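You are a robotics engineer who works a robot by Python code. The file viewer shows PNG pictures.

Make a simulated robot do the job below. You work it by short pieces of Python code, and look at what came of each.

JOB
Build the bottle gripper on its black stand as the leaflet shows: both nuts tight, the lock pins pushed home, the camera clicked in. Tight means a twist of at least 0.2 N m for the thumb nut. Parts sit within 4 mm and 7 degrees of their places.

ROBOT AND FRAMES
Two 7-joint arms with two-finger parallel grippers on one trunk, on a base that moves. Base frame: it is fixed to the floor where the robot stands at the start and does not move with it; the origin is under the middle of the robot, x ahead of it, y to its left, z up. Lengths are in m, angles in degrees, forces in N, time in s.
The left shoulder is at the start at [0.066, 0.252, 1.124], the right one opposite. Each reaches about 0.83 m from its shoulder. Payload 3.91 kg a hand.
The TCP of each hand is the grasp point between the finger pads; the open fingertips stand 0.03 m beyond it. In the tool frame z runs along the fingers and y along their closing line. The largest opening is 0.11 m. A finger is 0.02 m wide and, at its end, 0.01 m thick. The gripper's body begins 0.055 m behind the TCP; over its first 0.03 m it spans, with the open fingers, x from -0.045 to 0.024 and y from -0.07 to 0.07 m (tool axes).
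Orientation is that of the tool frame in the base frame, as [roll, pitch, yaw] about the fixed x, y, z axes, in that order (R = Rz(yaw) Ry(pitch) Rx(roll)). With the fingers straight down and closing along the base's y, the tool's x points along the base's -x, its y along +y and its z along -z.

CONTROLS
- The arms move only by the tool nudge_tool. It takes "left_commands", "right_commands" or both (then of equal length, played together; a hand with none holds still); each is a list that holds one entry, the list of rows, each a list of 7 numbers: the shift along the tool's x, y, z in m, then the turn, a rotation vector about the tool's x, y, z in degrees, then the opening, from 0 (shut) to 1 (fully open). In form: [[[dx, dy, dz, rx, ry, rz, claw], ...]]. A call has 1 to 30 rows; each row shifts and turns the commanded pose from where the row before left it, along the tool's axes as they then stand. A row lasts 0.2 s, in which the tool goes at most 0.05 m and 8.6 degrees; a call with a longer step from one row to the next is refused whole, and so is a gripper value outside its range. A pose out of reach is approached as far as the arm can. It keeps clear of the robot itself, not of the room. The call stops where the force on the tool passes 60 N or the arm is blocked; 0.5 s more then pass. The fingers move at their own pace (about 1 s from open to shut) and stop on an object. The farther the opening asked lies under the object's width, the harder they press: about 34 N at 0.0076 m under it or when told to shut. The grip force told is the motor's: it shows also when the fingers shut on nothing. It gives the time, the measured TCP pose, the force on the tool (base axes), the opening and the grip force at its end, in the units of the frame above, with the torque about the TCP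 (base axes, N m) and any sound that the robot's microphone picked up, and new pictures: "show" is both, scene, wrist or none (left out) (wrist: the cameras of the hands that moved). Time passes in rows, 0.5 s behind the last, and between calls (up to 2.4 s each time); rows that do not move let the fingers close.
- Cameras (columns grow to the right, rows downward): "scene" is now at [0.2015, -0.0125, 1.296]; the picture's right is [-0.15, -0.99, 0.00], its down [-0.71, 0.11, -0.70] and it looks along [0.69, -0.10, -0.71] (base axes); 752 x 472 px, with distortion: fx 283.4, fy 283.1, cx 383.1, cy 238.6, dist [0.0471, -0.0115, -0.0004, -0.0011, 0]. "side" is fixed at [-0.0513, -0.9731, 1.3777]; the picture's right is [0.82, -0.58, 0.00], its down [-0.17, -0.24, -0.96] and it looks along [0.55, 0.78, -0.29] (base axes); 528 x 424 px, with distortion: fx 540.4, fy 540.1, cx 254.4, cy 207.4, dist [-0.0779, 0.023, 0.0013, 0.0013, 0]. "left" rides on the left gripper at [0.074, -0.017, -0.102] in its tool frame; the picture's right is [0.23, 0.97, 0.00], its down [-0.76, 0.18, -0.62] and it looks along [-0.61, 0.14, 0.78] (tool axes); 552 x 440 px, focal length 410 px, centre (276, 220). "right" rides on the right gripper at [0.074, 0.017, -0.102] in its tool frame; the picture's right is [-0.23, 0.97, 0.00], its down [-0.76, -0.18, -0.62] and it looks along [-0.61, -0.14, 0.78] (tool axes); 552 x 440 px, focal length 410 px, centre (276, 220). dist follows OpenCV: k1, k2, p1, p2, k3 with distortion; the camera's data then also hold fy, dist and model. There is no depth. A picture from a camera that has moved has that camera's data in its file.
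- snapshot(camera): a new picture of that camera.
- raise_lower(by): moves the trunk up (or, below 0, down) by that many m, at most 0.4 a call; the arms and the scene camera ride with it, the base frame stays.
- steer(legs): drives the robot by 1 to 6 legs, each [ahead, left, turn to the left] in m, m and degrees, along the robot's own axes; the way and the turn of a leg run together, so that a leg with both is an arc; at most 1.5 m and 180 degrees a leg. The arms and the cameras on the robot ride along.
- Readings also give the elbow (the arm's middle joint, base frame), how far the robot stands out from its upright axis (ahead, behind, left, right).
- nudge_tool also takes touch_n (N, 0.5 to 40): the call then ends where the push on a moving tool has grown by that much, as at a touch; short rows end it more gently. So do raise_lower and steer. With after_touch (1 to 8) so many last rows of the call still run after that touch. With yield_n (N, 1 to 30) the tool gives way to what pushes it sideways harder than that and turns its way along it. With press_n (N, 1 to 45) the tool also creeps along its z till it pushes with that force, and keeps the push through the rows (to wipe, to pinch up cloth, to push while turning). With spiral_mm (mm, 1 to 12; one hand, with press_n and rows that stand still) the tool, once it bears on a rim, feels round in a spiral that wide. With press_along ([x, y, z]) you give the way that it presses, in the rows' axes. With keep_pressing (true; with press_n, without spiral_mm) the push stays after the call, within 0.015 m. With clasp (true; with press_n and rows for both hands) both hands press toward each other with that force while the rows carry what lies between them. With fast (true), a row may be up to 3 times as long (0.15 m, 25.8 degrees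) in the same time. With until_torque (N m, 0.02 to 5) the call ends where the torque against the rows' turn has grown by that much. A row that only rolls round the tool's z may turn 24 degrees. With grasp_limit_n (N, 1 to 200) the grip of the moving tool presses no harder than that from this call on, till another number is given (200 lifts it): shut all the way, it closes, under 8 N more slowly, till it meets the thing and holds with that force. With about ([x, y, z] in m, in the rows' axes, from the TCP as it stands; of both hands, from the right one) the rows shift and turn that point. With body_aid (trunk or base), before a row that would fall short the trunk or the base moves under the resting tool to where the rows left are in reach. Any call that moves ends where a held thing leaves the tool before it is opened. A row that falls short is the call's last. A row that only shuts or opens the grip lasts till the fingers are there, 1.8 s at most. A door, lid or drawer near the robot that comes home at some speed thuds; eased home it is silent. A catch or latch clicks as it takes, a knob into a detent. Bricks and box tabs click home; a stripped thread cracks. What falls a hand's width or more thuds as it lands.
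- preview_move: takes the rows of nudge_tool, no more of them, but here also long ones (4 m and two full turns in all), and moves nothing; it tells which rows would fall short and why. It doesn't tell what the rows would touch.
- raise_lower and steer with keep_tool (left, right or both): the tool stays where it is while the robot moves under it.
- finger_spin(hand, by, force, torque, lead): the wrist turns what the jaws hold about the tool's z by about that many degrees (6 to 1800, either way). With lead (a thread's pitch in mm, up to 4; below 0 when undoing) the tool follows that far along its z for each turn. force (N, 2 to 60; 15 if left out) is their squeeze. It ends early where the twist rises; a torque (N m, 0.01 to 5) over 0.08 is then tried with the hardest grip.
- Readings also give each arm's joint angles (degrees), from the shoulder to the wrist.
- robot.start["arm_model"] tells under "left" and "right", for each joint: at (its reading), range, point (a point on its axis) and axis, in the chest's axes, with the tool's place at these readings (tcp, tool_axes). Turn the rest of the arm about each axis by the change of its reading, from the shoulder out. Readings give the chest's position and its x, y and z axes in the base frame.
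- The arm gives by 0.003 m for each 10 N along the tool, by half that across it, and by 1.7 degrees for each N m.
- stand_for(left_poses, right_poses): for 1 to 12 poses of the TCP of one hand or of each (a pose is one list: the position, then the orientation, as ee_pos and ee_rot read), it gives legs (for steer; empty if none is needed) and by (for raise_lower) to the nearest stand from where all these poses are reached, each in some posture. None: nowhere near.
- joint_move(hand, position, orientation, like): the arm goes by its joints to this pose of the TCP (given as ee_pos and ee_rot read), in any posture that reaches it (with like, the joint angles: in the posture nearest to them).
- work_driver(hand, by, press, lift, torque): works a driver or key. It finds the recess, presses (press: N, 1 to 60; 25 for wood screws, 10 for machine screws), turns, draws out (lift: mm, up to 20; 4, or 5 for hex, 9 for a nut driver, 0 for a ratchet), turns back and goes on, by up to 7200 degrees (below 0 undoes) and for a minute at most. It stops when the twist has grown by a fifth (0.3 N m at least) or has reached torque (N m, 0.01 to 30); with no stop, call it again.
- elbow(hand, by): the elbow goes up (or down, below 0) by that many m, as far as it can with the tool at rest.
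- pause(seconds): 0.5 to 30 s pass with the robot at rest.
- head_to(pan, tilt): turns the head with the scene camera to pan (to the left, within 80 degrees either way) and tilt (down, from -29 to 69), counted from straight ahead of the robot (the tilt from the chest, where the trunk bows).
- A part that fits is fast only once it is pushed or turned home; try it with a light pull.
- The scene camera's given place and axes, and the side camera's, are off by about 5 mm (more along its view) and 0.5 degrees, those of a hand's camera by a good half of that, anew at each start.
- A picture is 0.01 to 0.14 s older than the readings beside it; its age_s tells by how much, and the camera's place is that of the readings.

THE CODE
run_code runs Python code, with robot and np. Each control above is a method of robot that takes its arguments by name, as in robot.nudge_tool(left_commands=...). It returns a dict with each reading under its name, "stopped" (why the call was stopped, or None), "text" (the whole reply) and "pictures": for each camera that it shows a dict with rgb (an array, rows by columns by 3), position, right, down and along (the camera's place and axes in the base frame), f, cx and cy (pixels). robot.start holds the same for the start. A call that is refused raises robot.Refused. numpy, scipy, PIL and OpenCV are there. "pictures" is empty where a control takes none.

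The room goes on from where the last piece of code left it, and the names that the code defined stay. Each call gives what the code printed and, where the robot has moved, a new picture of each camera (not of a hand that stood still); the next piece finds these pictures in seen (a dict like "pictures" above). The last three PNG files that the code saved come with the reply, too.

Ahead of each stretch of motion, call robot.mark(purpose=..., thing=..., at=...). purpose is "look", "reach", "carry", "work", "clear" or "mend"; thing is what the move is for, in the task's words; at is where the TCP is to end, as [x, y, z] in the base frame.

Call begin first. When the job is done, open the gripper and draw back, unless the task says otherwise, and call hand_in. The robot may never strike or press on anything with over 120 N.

Request:
begin()

```text
The code runs in /workdir/runs/start0.
time: 0.0
left_ee_pos: [0.4082, 0.1444, 1.2071]
left_ee_rot: [-179.9, 0.0, -179.9]
left_ft_force: [0.1, -0.3, -0.4]
left_moment: [0.01, 0.04, -0.01]
left_grip_width: 0.11
left_finger_force: 0.1
left_joint angles: [141.7, 32.6, -70.6, 102.1, 119.0, -115.2, 79.7]
left_elbow: [0.33, 0.4076, 1.255]
right_ee_pos: [0.3632, -0.233, 1.2202]
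right_ee_rot: [179.9, 0.0, -180.0]
right_ft_force: [0.2, 0.4, -0.4]
right_moment: [0.02, 0.0, 0.02]
right_grip_width: 0.1103
right_finger_force: 0.1
right_joint angles: [16.6, 140.9, 44.1, 110.9, -35.5, 90.0, -133.2]
right_elbow: [0.1404, -0.4466, 1.3864]
trunk travel left (down, up): [-0.388, 0.126]
robot x, y, heading: [0.0056, 0.0006, -0.1]
stands out: [0.453, 0.295, 0.48, 0.525]
chest position: [0.0492, -0.0008, 1.1339]
chest axes: [[0.884, 0.0, -0.4675], [0.0, 1.0, 0.0], [0.4675, 0.0, 0.884]]
head pan, tilt: [-8.6, 45.5]
at 0 s; pictures: scene, right, left, side
```

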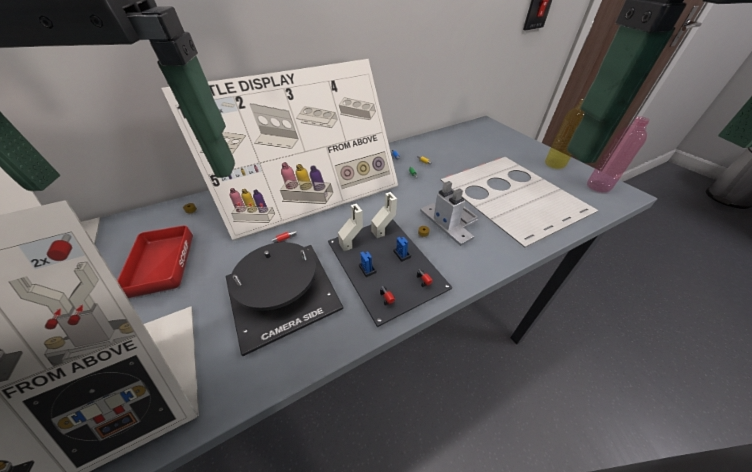

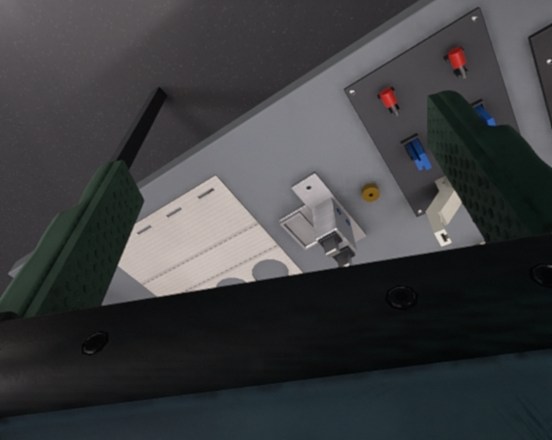

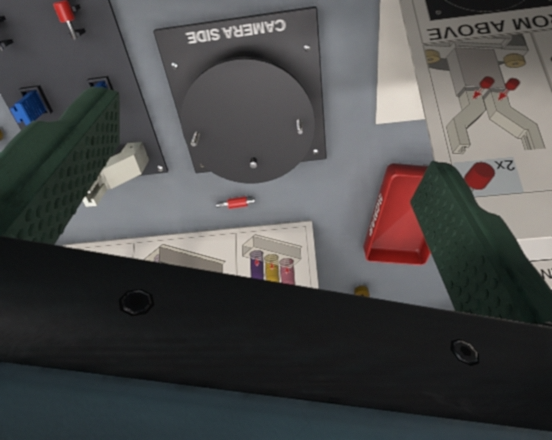

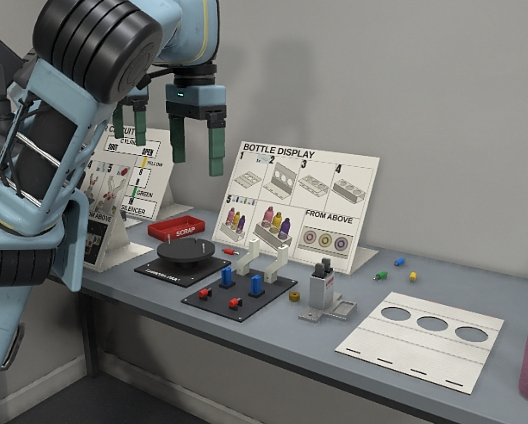

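```python
from PIL import Image
import cv2, json
print(robot.start.keys())
print(robot.start['arm_model'])
P=robot.start['pictures']
for k,v in P.items():
    print(k,{a:b for a,b in v.items() if a!='rgb'})
def save(img,name,box=None,s=3):
    a=img['rgb'] if isinstance(img,dict) else img
    a=np.asarray(a).astype(np.uint8)
    if box: a=a[box[1]:box[3],box[0]:box[2]]
    a=cv2.resize(a,None,fx=s,fy=s,interpolation=cv2.INTER_CUBIC)
    Image.fromarray(a).save(name)
save(P['scene'],'a.png',(200,160,520,370),4)
save(P['side'],'b.png',(60,120,380,340),4)
save(P['scene'],'c.png',(0,190,220,472),4)
```

```text
dict_keys(['stopped', 'text', 'time', 'left_ee_pos', 'left_ee_rot', 'left_ft_force', 'left_moment', 'left_grip_width', 'left_finger_force', 'left_joint angles', 'left_elbow', 'right_ee_pos', 'right_ee_rot', 'right_ft_force', 'right_moment', 'right_grip_width', 'right_finger_force', 'right_joint angles', 'right_elbow', 'trunk travel left (down, up)', 'robot x, y, heading', 'stands out', 'chest position', 'chest axes', 'head pan, tilt', 'pictures', 'arm_model'])
{'left': {'at': [141.69, 32.63, -70.65, 102.11, 119.03, -115.17, 79.73], 'range': [[-66.0, 170.0], [-23.0, 147.0], [-147.0, 147.0], [2.0, 144.0], [-164.0, 164.0], [-115.0, 115.0], [-172.0, 172.0]], 'point': [[0.02, 0.182, 0.0], [0.02, 0.252, 0.0], [0.0721, 0.3058, 0.066], [0.1954, 0.4076, 0.2381], [0.2056, 0.331, 0.3057], [0.194, 0.145, 0.4003], [0.2198, 0.145, 0.3517]], 'axis': [[0.0, -1.0, 0.0], [-0.7847, 0.0, 0.6199], [-0.522, -0.5393, -0.6608], [0.8511, -0.2791, -0.4446], [0.0554, 0.89, -0.4526], [-0.8695, -0.1798, -0.46], [-0.4678, 0.0007, 0.8838]], 'slides': [False, False, False, False, False, False, False], 'tcp': [0.2829, 0.1449, 0.2324], 'tool_axes': [[-0.8838, -0.0015, -0.4678], [-0.001, 1.0, -0.0014],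 [0.4678, -0.0007, -0.8838]]}, 'right': {'at': [16.61, 140.9, 44.08, 110.87, -35.47, 89.97, -133.19], 'range': [[-66.0, 170.0], [-23.0, 147.0], [-147.0, 147.0], [2.0, 144.0], [-164.0, 164.0], [-115.0, 115.0], [-172.0, 172.0]], 'point': [[0.02, -0.182, 0.0], [0.02, -0.252, 0.0], [-0.0021, -0.315, 0.0743], [-0.0369, -0.4457, 0.2663], [0.0224, -0.3859, 0.3252], [0.1488, -0.2336, 0.392], [0.1745, -0.2336, 0.3434]], 'axis': [[0.0, -1.0, 0.0], [-0.9583, 0.0, -0.2858], [-0.2218, -0.6306, 0.7437], [-0.7961, 0.5575, 0.2354], [0.6051, 0.7291, 0.3197], [-0.6445, 0.6844, -0.3409], [0.4676, 0.0, -0.8839]], 'slides': [False, False, False, False, False, False, False], 'tcp': [0.2376, -0.2336, 0.2241], 'tool_axes': [[-0.8839, 0.0001, -0.4676], [0.0, 1.0, 0.0001], [0.4676, 0.0, -0.8839]]}}
scene {'position': array([ 0.2015, -0.0125,  1.296 ]), 'right': array([-0.1489, -0.9889,  0.    ]), 'down': array([-0.7052,  0.1062, -0.701 ]), 'along': array([ 0.6932, -0.1044, -0.7132]), 'f': 283.4, 'cx': 383.1, 'cy': 238.6, 'fy': 283.1, 'dist': array([ 0.0471, -0.0115, -0.0004, -0.0011,  0.    ]), 'model': 'radial', 'age_s': 0.029}
right {'position': array([ 0.2894, -0.2169,  1.3233]), 'right': array([ 0.2271,  0.9739, -0.0015]), 'down': array([ 0.7614, -0.1766,  0.6238]), 'along': array([ 0.6072, -0.1428, -0.7816]), 'f': 410.4, 'cx': 276.0, 'cy': 220.0, 'age_s': 0.033}
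left {'position': array([0.3333, 0.1276, 1.3092]), 'right': array([-2.289e-01,  9.734e-01, -7.000e-04]), 'down': array([0.7607, 0.1793, 0.6239]), 'along': array([ 0.6074,  0.1423, -0.7815]), 'f': 410.4, 'cx': 276.0, 'cy': 220.0, 'age_s': 0.024}
side {'position': array([-0.0513, -0.9731,  1.3777]), 'right': array([ 0.8151, -0.5794,  0.    ]), 'down': array([-0.1692, -0.2381, -0.9564]), 'along': array([ 0.5541,  0.7795, -0.2921]), 'f': 540.4, 'cx': 254.4, 'cy': 207.4, 'fy': 540.1, 'dist': array([-0.0779,  0.023 ,  0.0013,  0.0013,  0.    ]), 'model': 'radial', 'age_s': 0.11}
at 0 s; pictures: a.png, b.png, c.png
```

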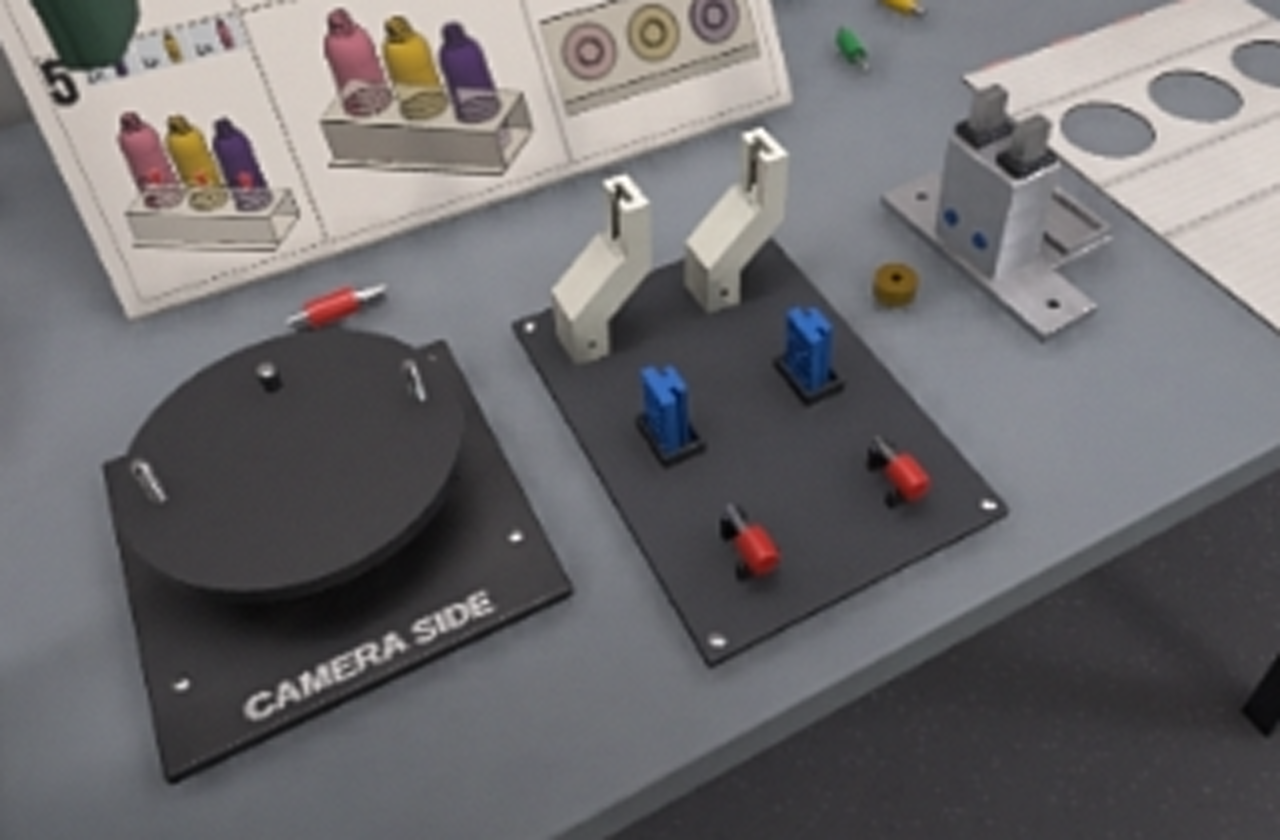

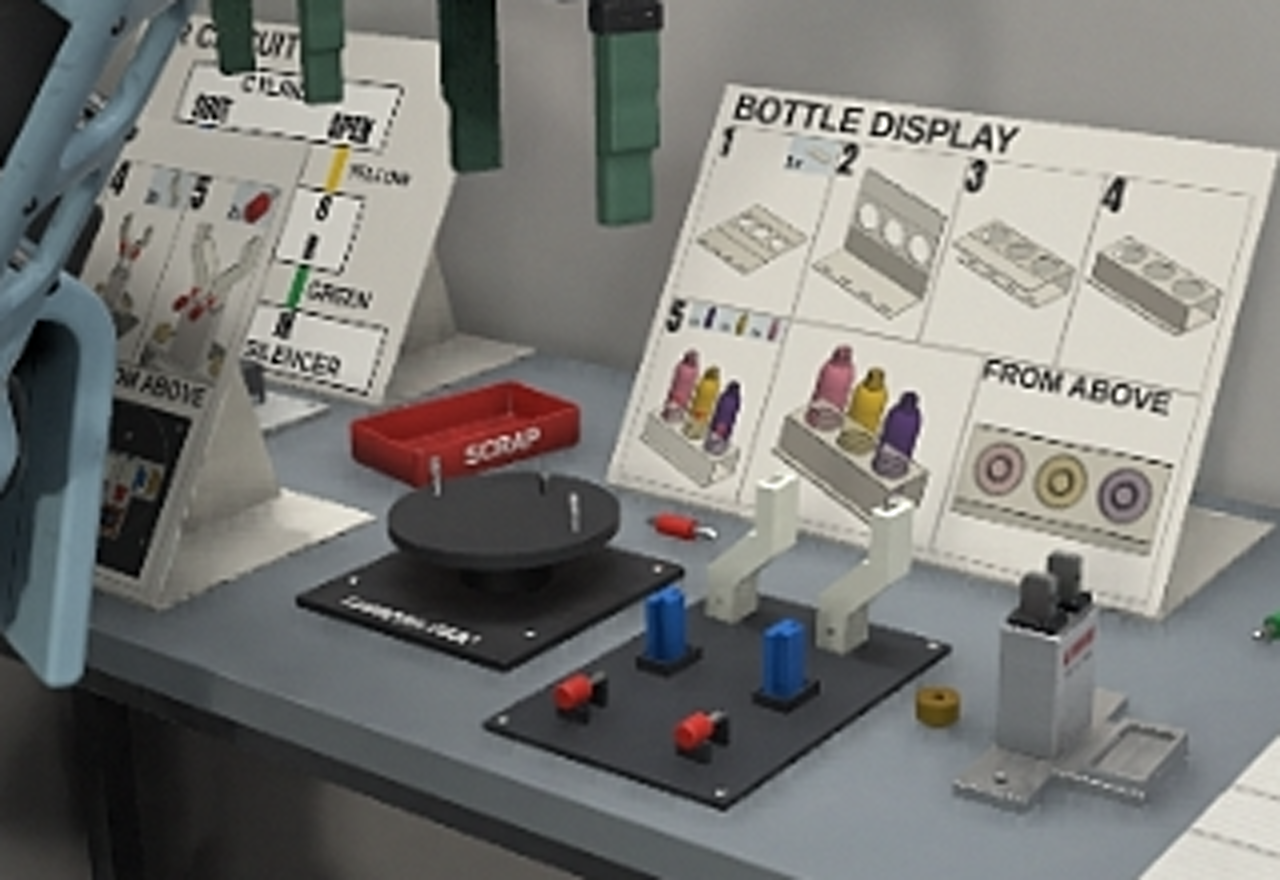

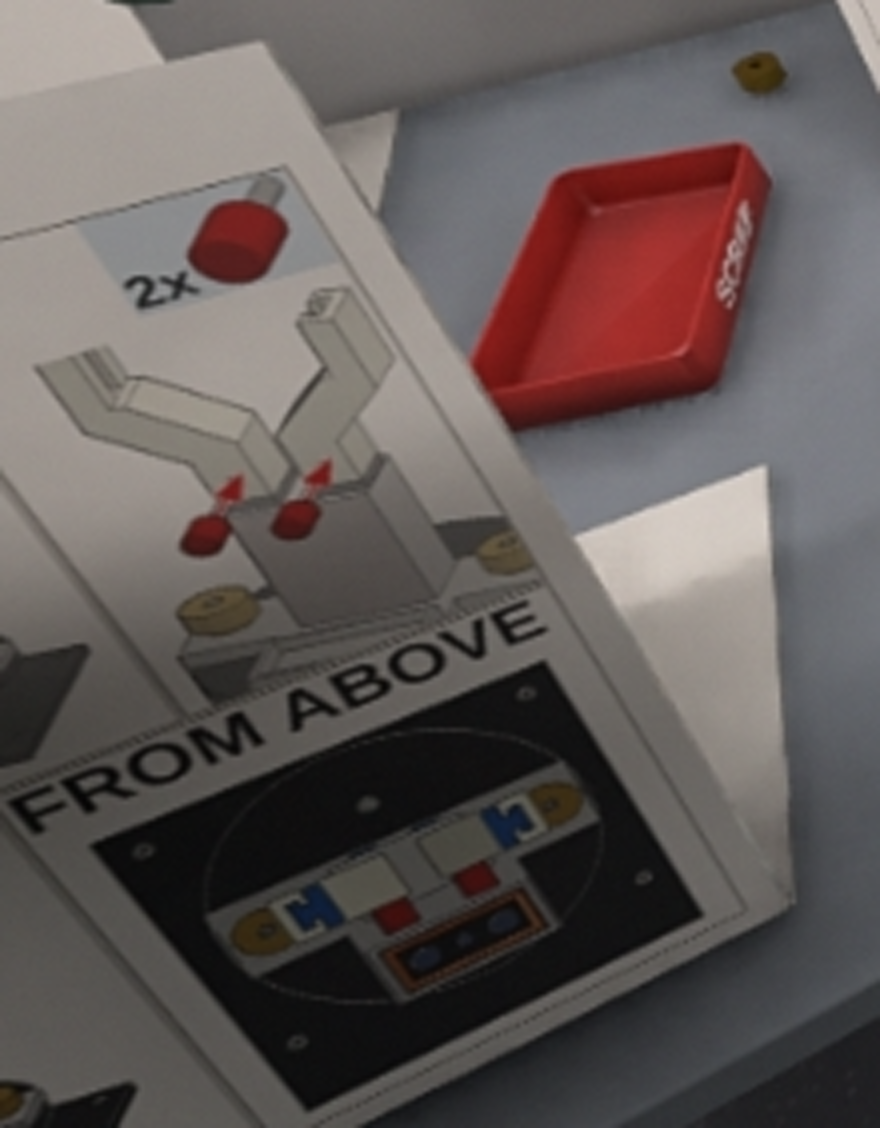

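```python
robot.mark(purpose="look",thing="leaflet",at=[0.4082,0.1444,1.2071])
r=robot.head_to(pan=55,tilt=35)
print(r['text'])
S1=r['pictures']['scene']
save(S1,'a.png',None,2)
```

```text
time: 1.7
left_ee_pos: [0.4082, 0.1444, 1.2071]
left_ee_rot: [-179.9, 0.0, -179.9]
left_ft_force: [0.4, 0.4, 0.6]
left_moment: [-0.02, 0.01, 0.02]
left_grip_width: 0.11
left_finger_force: 0.0
left_joint angles: [141.7, 32.6, -70.6, 102.1, 119.0, -115.2, 79.7]
left_elbow: [0.33, 0.4076, 1.255]
right_ee_pos: [0.3632, -0.233, 1.2201]
right_ee_rot: [179.9, 0.0, -180.0]
right_ft_force: [-0.5, 0.2, 1.0]
right_moment: [-0.05, 0.02, 0.01]
right_grip_width: 0.1103
right_finger_force: 0.0
right_joint angles: [16.6, 140.9, 44.1, 110.9, -35.5, 90.0, -133.2]
right_elbow: [0.1404, -0.4466, 1.3864]
trunk travel left (down, up): [-0.388, 0.126]
robot x, y, heading: [0.0056, 0.0006, -0.1]
stands out: [0.453, 0.295, 0.48, 0.525]
chest position: [0.0492, -0.0008, 1.1339]
chest axes: [[0.884, 0.0, -0.4675], [0.0, 1.0, 0.0], [0.4675, 0.0, 0.884]]
head pan, tilt: [55.0, 35.0]
at 2 s; pictures: scene, side, a.png
```

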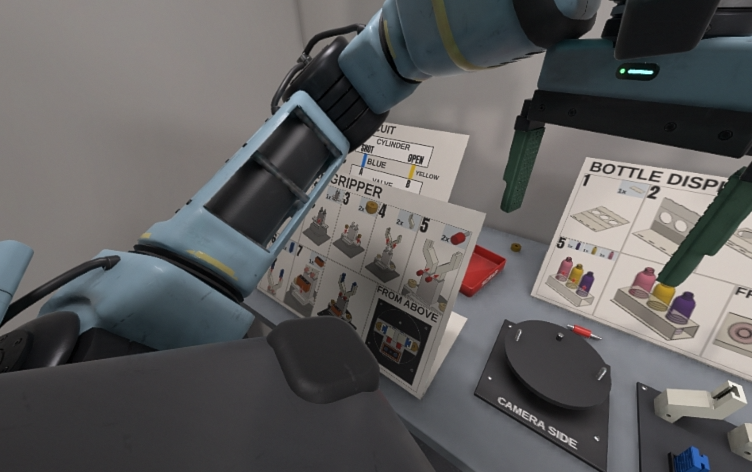

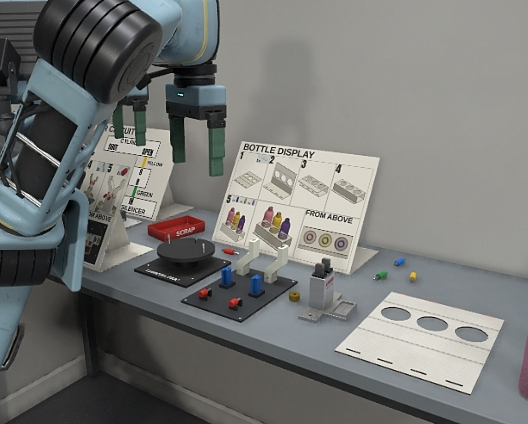

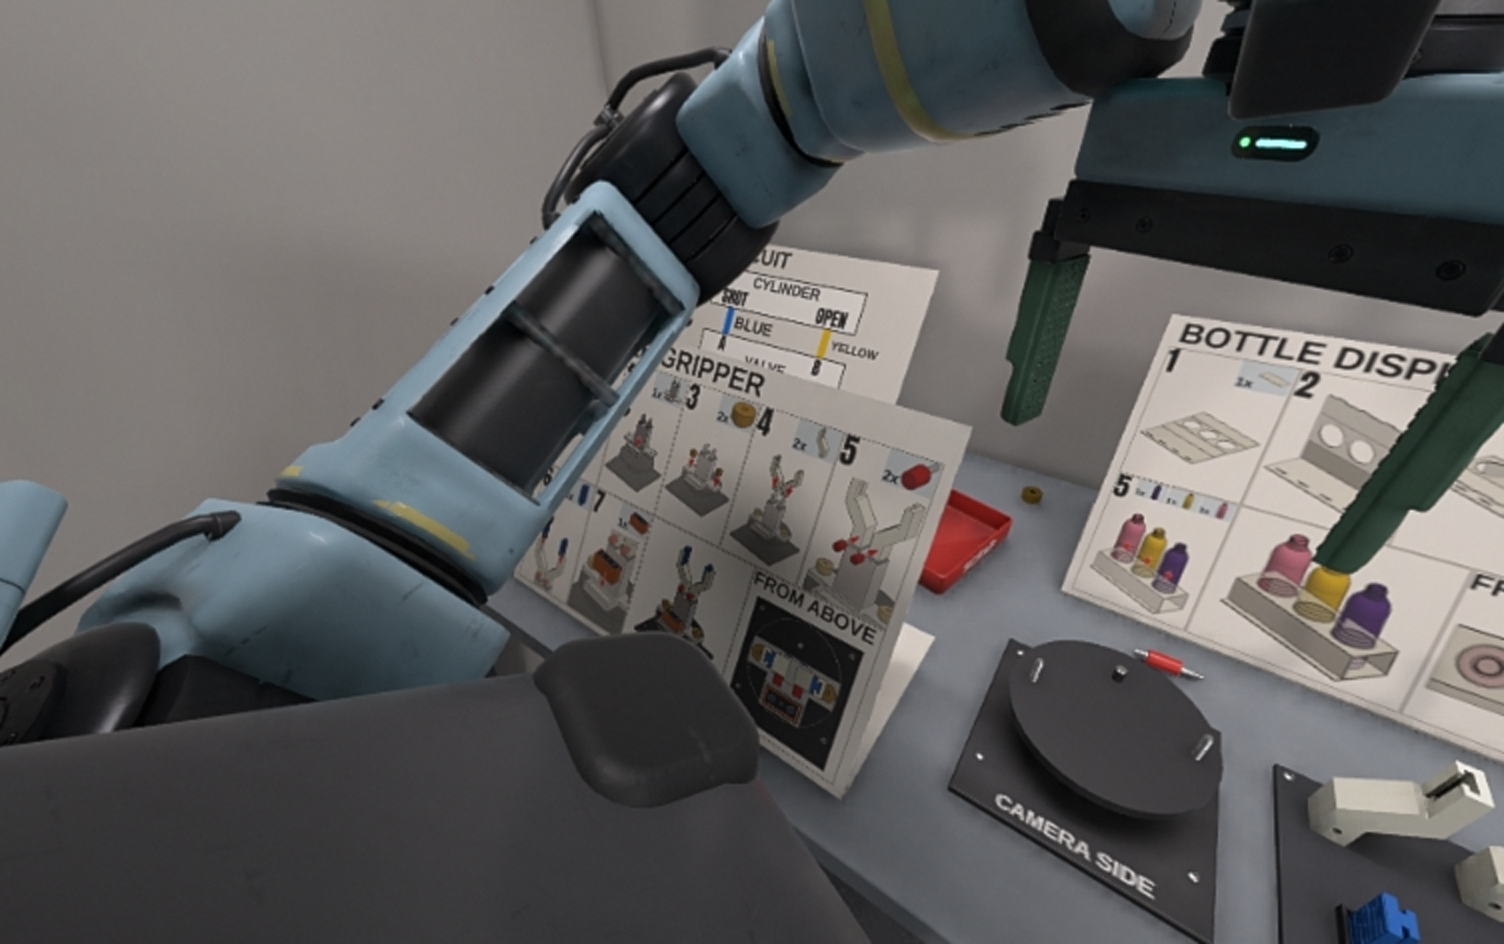

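```python
from scipy.spatial.transform import Rotation as Rot
def ray(c,u,v):
    K=np.array([[c['f'],0,c['cx']],[0,c.get('fy',c['f']),c['cy']],[0,0,1]])
    d=np.asarray(c.get('dist',np.zeros(5)),float)
    p=cv2.undistortPointsIter(np.array([[[u,v]]],float),K,d,None,None,(3,50,1e-9))[0,0]
    r=p[0]*np.asarray(c['right'])+p[1]*np.asarray(c['down'])+np.asarray(c['along'])
    return np.asarray(c['position'],float),r/np.linalg.norm(r)
def onz(c,u,v,z):
    o,d=ray(c,u,v); return o+d*(z-o[2])/d[2]
def proj(c,p):
    p=np.atleast_2d(np.asarray(p,float))-np.asarray(c['position'])
    q=np.stack([p@np.asarray(c['right']),p@np.asarray(c['down']),p@np.asarray(c['along'])],1)
    K=np.array([[c['f'],0,c['cx']],[0,c.get('fy',c['f']),c['cy']],[0,0,1]])
    d=np.asarray(c.get('dist',np.zeros(5)),float)
    return cv2.projectPoints(q,np.zeros(3),np.zeros(3),K,d)[0][:,0]
def tri(*obs):
    A=np.zeros((3,3));b=np.zeros(3);R=[]
    for c,u,v in obs:
        o,d=ray(c,u,v);M=np.eye(3)-np.outer(d,d);A+=M;b+=M@o;R.append((o,M))
    p=np.linalg.solve(A,b)
    return p.round(4),[round(float(np.linalg.norm(M@(p-o))),4) for o,M in R]
np.set_printoptions(suppress=True,precision=4,linewidth=150)
S0=P['scene'];D0=P['side'];L0=P['left'];R0=P['right']
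# tray corner screws
print(tri((S0,200+717/4,160+641/4),(D0,60+503/4,120+720/4),(R0,475,18)))
print(tri((S0,200+989/4,160+505/4),(D0,60+720/4,120+793/4),(R0,352,91)))
print('nut',tri((S0,200+896/4,160+278/4),(D0,60+938/4,120+696/4),(R0,371,194)))
print('stud L',tri((S0,200+138/4,160+466/4),(D0,60+436/4,120+458/4),(L0,301,132)))
print('stud R',tri((S0,200+410/4,160+364/4),(D0,60+574/4,120+496/4),(L0,193,144)))
print('nut2',tri((S0,190,207),(S1,516,246),(L0,362,292)))
save(S1,'a.png',(245,160,500,410),5)
```

```text
(array([ 0.4357, -0.0398,  0.8552]), [0.0034, 0.0038, 0.0018])
(array([ 0.4844, -0.174 ,  0.8563]), [0.0034, 0.0037, 0.0016])
nut (array([ 0.6298, -0.1662,  0.8655]), [0.0036, 0.0036, 0.0016])
stud L (array([0.5177, 0.1926, 0.916 ]), [0.0072, 0.0037, 0.005])
stud R (array([0.5563, 0.0849, 0.9169]), [0.0068, 0.0048, 0.0045])
nut2 (array([0.81  , 0.3756, 0.8535]), [0.008, 0.007, 0.0105])
at 2 s; pictures: a.png
```

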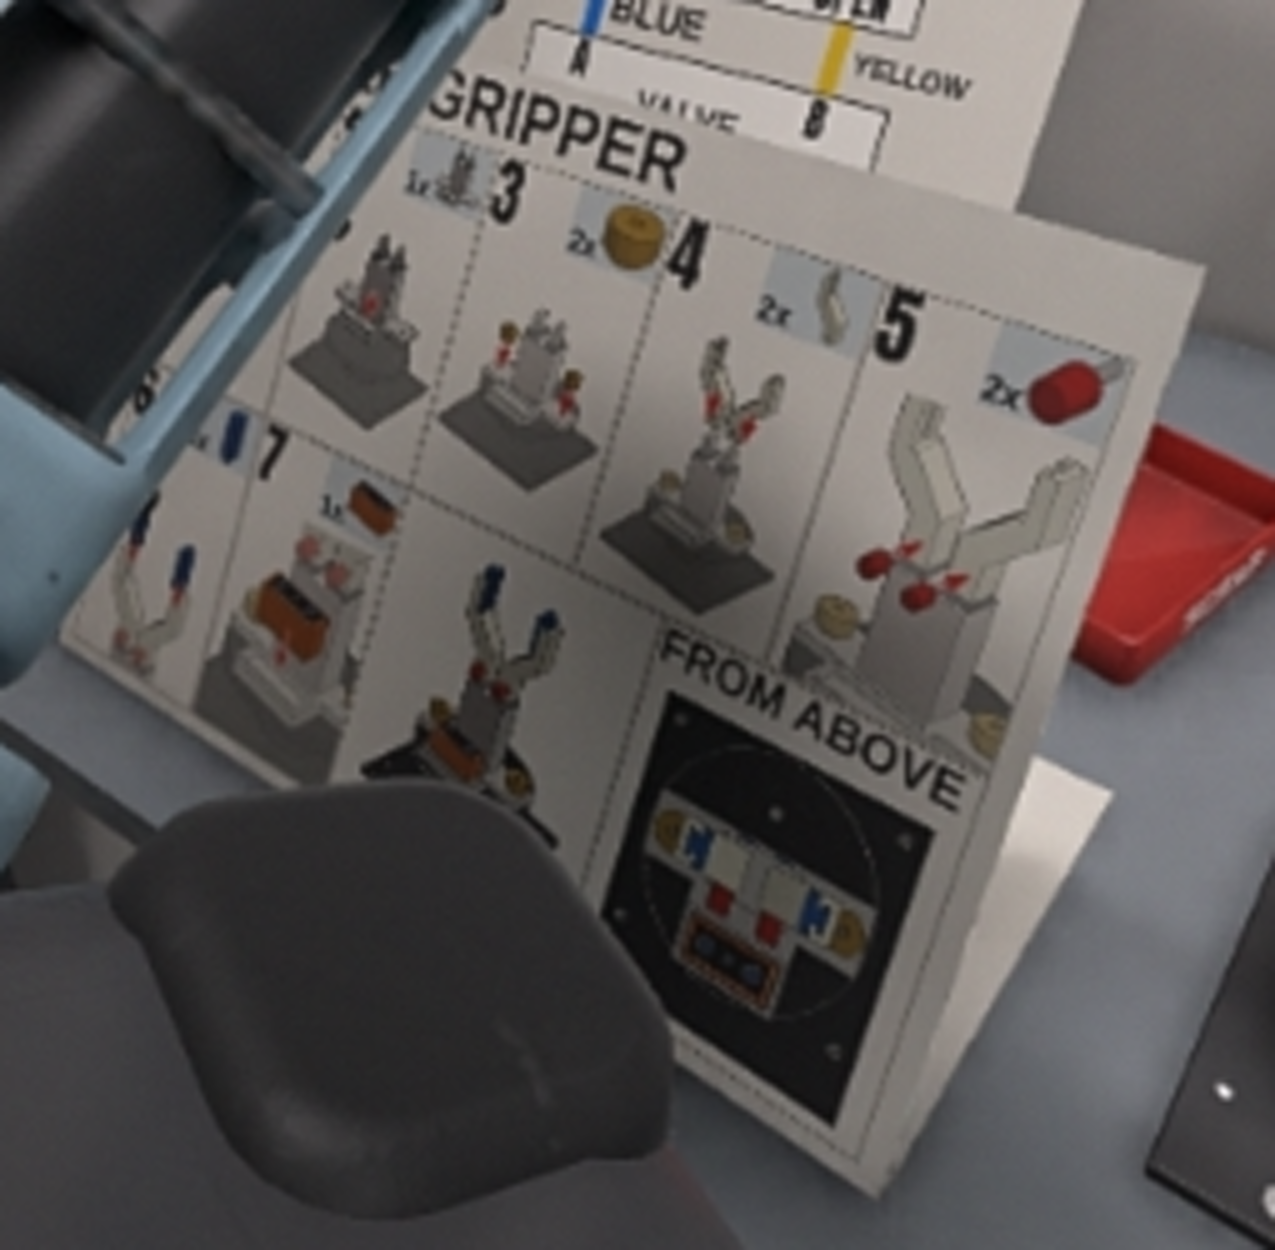

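```python
robot.mark(purpose="look",thing="camera",at=[0.3632,-0.233,1.2202])
r=robot.head_to(pan=-40,tilt=35)
S2=r['pictures']['scene']
save(S2,'a.png',None,2)
save(D0,'b.png',(300,200,528,424),5)
save(S0,'c.png',(380,90,680,270),4)
```

```text
at 4 s; pictures: scene, side, a.png, b.png, c.png
```

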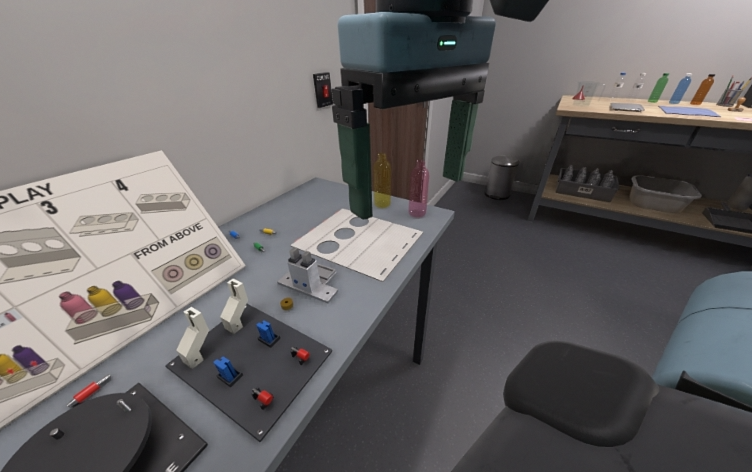

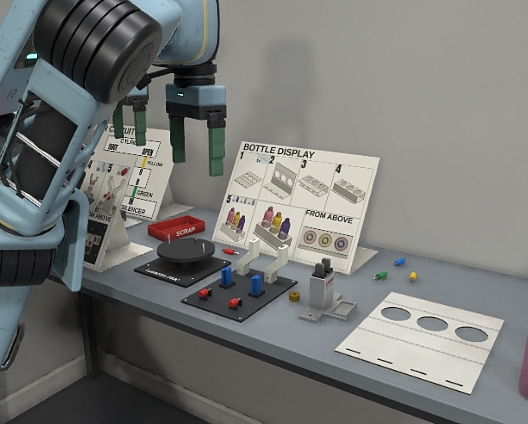

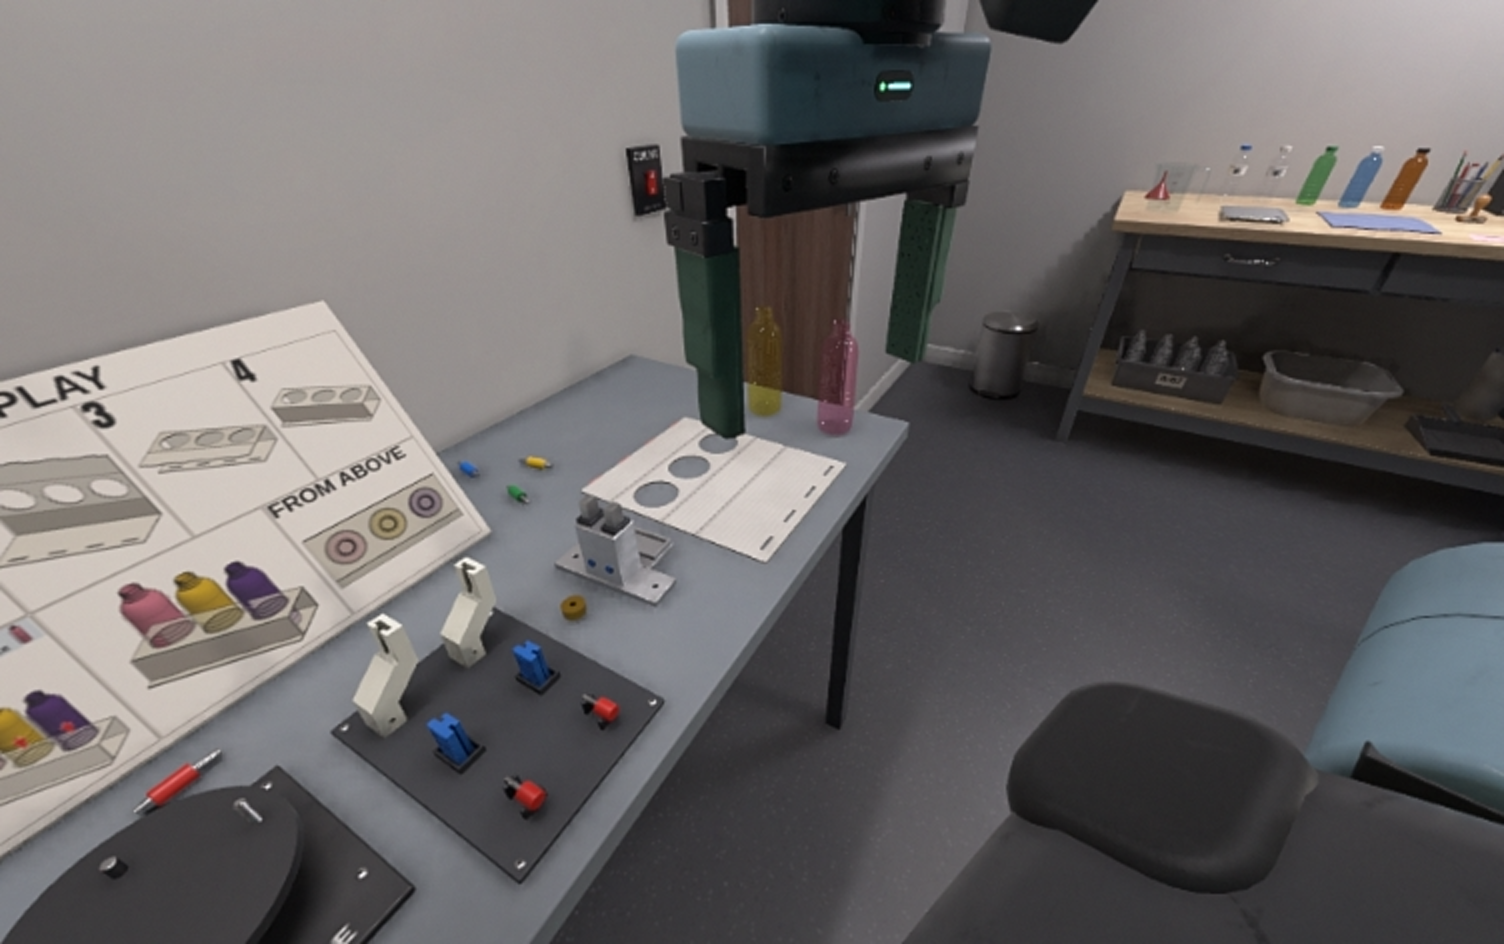

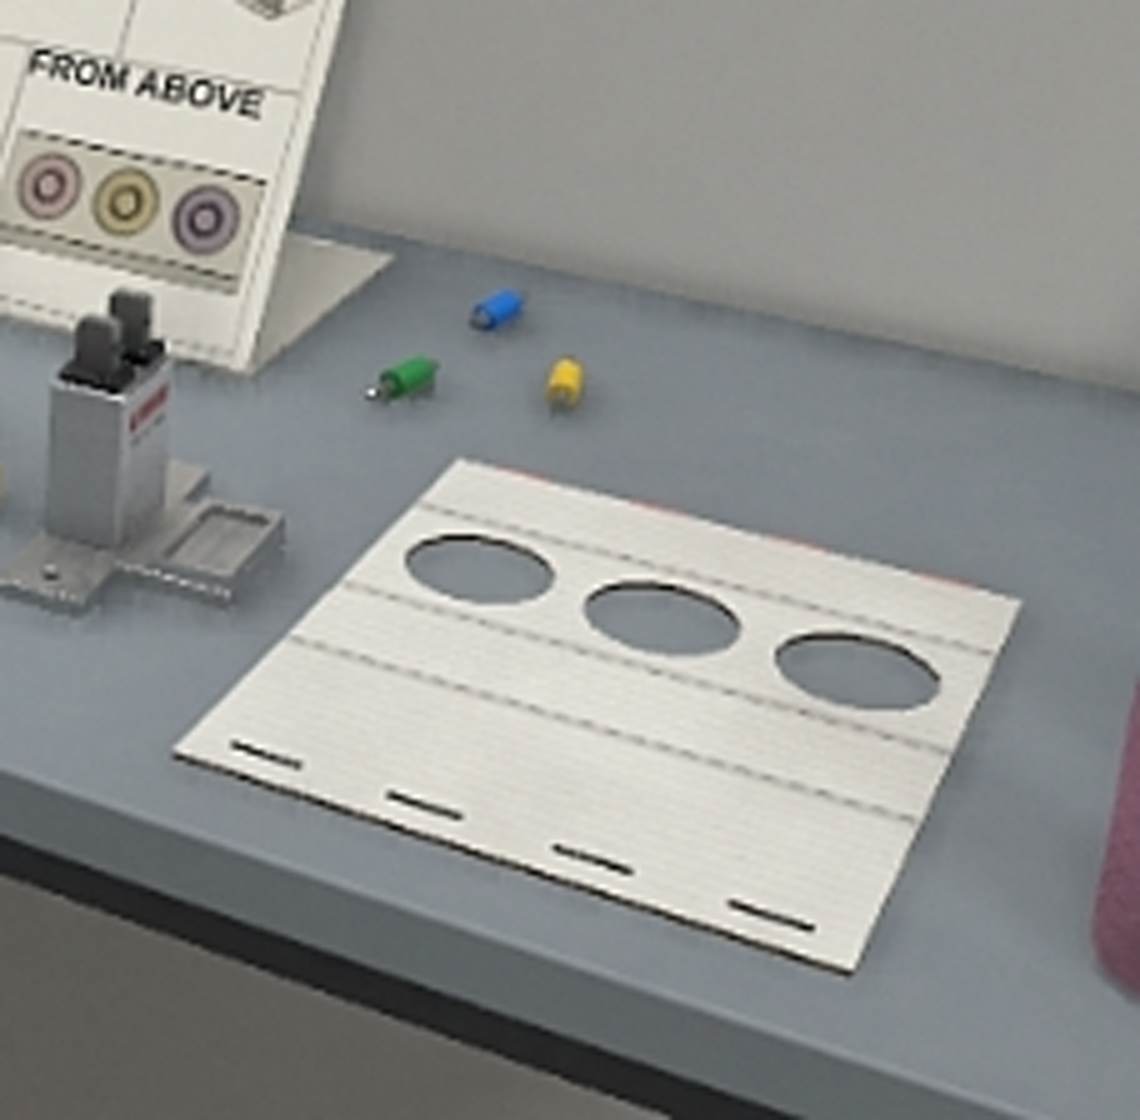

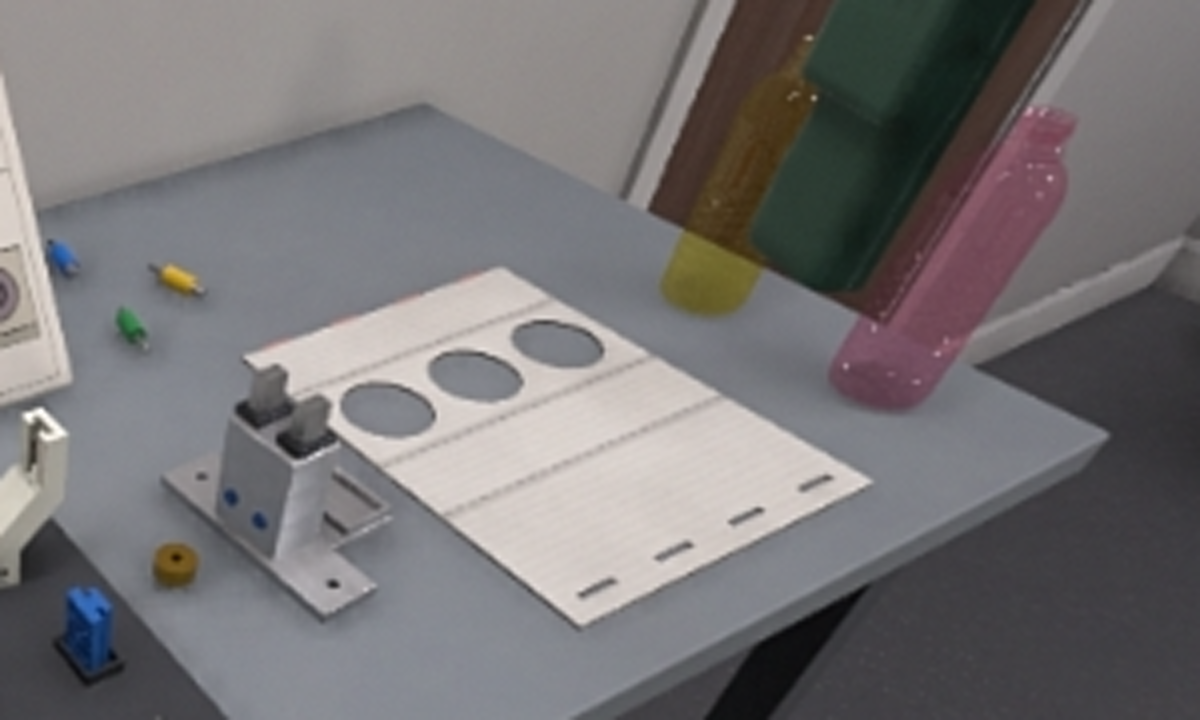

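```python
r=robot.head_to(pan=-80,tilt=20)
S3=r['pictures']['scene']
save(S3,'a.png',None,2)
```

```text
at 5 s; pictures: scene, side, a.png
```

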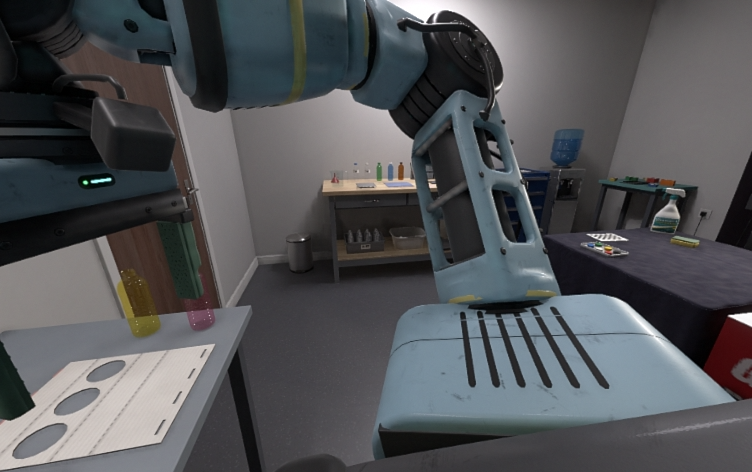

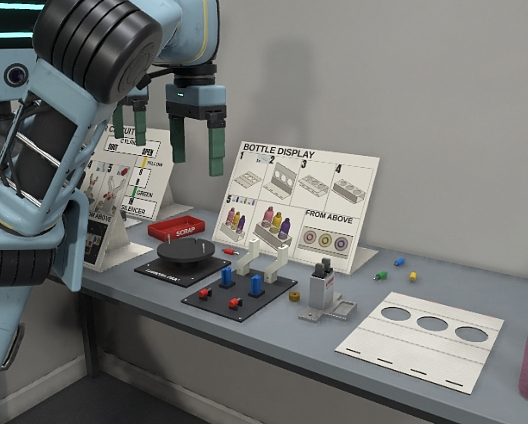

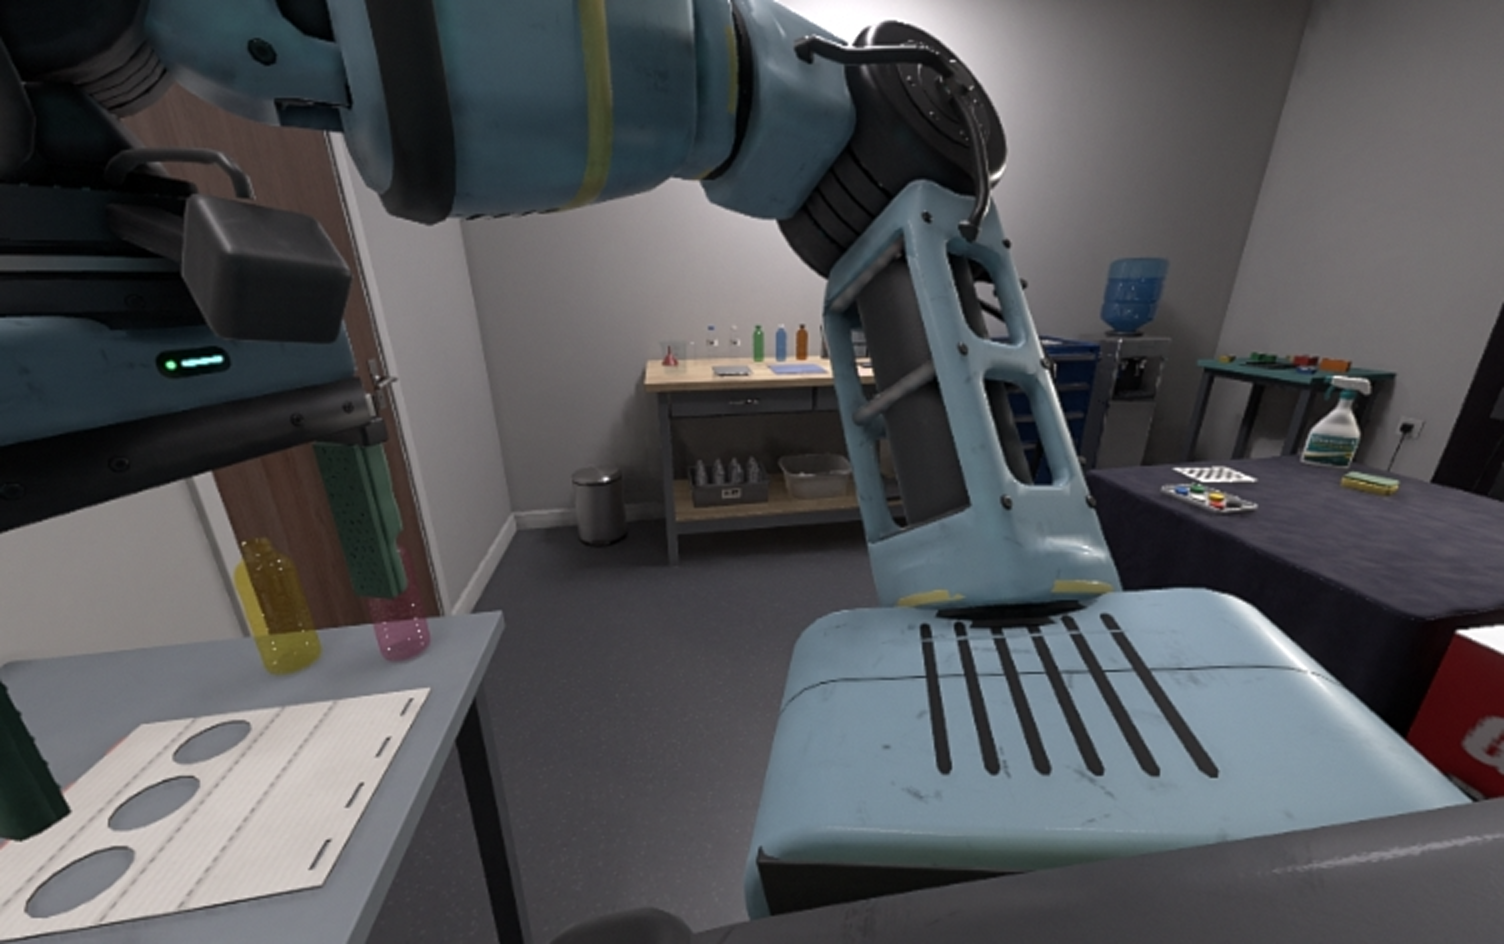

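```python
def snap(cam,n=4):
    ims=[robot.snapshot(camera=cam)['pictures'][cam] for _ in range(n)]
    c=dict(ims[-1]); c['rgb']=np.mean([np.asarray(i['rgb'],float) for i in ims],0).round().astype(np.uint8)
    return c
S3=snap('scene',4)
save(S3,'a.png',(580,160,720,270),9)
for uv in [(599,181),(697,187),(668,185),(660,184),(676,184)]:
    print(uv,onz(S3,*uv,0.8),onz(S3,*uv,0.9))
print(robot.snapshot(camera='scene')['text'])
```

```text
(599, 181) [-1.7854 -3.9352  0.8   ] [-1.4274 -3.2195  0.9   ]
(697, 187) [-2.5091 -3.6049  0.8   ] [-2.0162 -2.9508  0.9   ]
(668, 185) [-2.3249 -3.7077  0.8   ] [-1.8663 -3.0345  0.9   ]
(660, 184) [-2.2917 -3.7709  0.8   ] [-1.8393 -3.0858  0.9   ]
(676, 184) [-2.4501 -3.7896  0.8   ] [-1.9682 -3.1011  0.9   ]
taken
at 5 s; pictures: a.png
```

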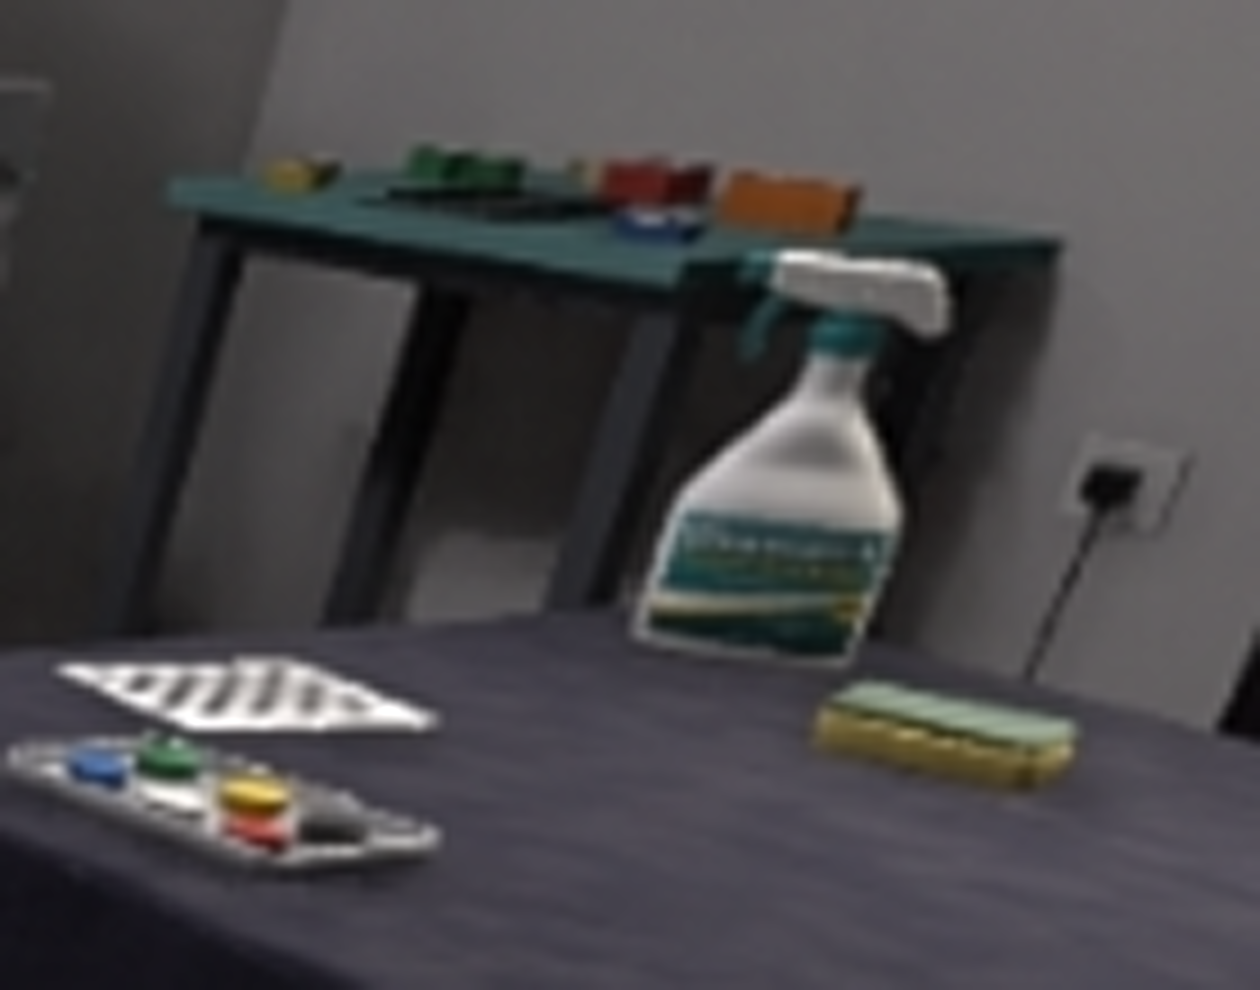

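```python
TH=np.radians(19.9)
eU=np.array([np.cos(TH),np.sin(TH),0]);eV=np.array([-np.sin(TH),np.cos(TH),0]);eZ=np.array([0,0,1.])
def T2B(u,v,z): return u*eU+v*eV+z*eZ
def B2T(p): p=np.asarray(p);return np.array([p@eU,p@eV,p[2]])
def warp(c,o,ex,ey,W,H,res):
    xs,ys=np.meshgrid(np.arange(W),np.arange(H))
    pts=o+xs.reshape(-1,1)*res*ex+ys.reshape(-1,1)*res*ey
    p=pts-np.asarray(c['position'])
    zc=p@np.asarray(c['along']);x=p@np.asarray(c['right'])/zc;y=p@np.asarray(c['down'])/zc
    k1,k2,p1,p2,k3=np.asarray(c.get('dist',np.zeros(5)),float)
    r2=x*x+y*y;k=1+k1*r2+k2*r2**2+k3*r2**3
    xd=x*k+2*p1*x*y+p2*(r2+2*x*x);yd=y*k+p1*(r2+2*y*y)+2*p2*x*y
    U=c['f']*xd+c['cx'];V=c.get('fy',c['f'])*yd+c['cy']
    U[(zc<=0)|(r2>3.5)]=-100
    return cv2.remap(np.asarray(c['rgb']).astype(np.uint8),U.reshape(H,W).astype(np.float32),V.reshape(H,W).astype(np.float32),cv2.INTER_CUBIC)
def top(c,z,u0,u1,v0,v1,res,grid=None):
    W=int((v1-v0)/res);H=int((u1-u0)/res)
    im=warp(c,T2B(u1,v1,z),-eV,-eU,W,H,res).copy()
    if grid:
        ov=im.copy()
        for u in np.arange(np.ceil(u0/grid),np.floor(u1/grid)+1)*grid:
            y=int(round((u1-u)/res));cv2.line(ov,(0,y),(W,y),(0,255,0),1)
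        for v in np.arange(np.ceil(v0/grid),np.floor(v1/grid)+1)*grid:
            x=int(round((v1-v)/res));cv2.line(ov,(x,0),(x,H),(0,255,0),1)
        im=cv2.addWeighted(im,0.75,ov,0.25,0)
        for u in np.arange(np.ceil(u0/grid),np.floor(u1/grid)+1)*grid:
            cv2.putText(im,'%.0f'%(u*1000),(2,int((u1-u)/res)-2),0,0.4,(255,255,0),1)
        for v in np.arange(np.ceil(v0/grid),np.floor(v1/grid)+1)*grid:
            cv2.putText(im,'%.0f'%(v*1000),(int((v1-v)/res)+2,12),0,0.4,(255,255,0),1)
    return im
ims=[top(c,0.85,0.3,1.05,-1.15,1.0,0.0016,0.1) for c in (S0,S1,D0)]
Image.fromarray(np.vstack(ims)).save('a.png')
```

```text
at 5 s; pictures: a.png
```

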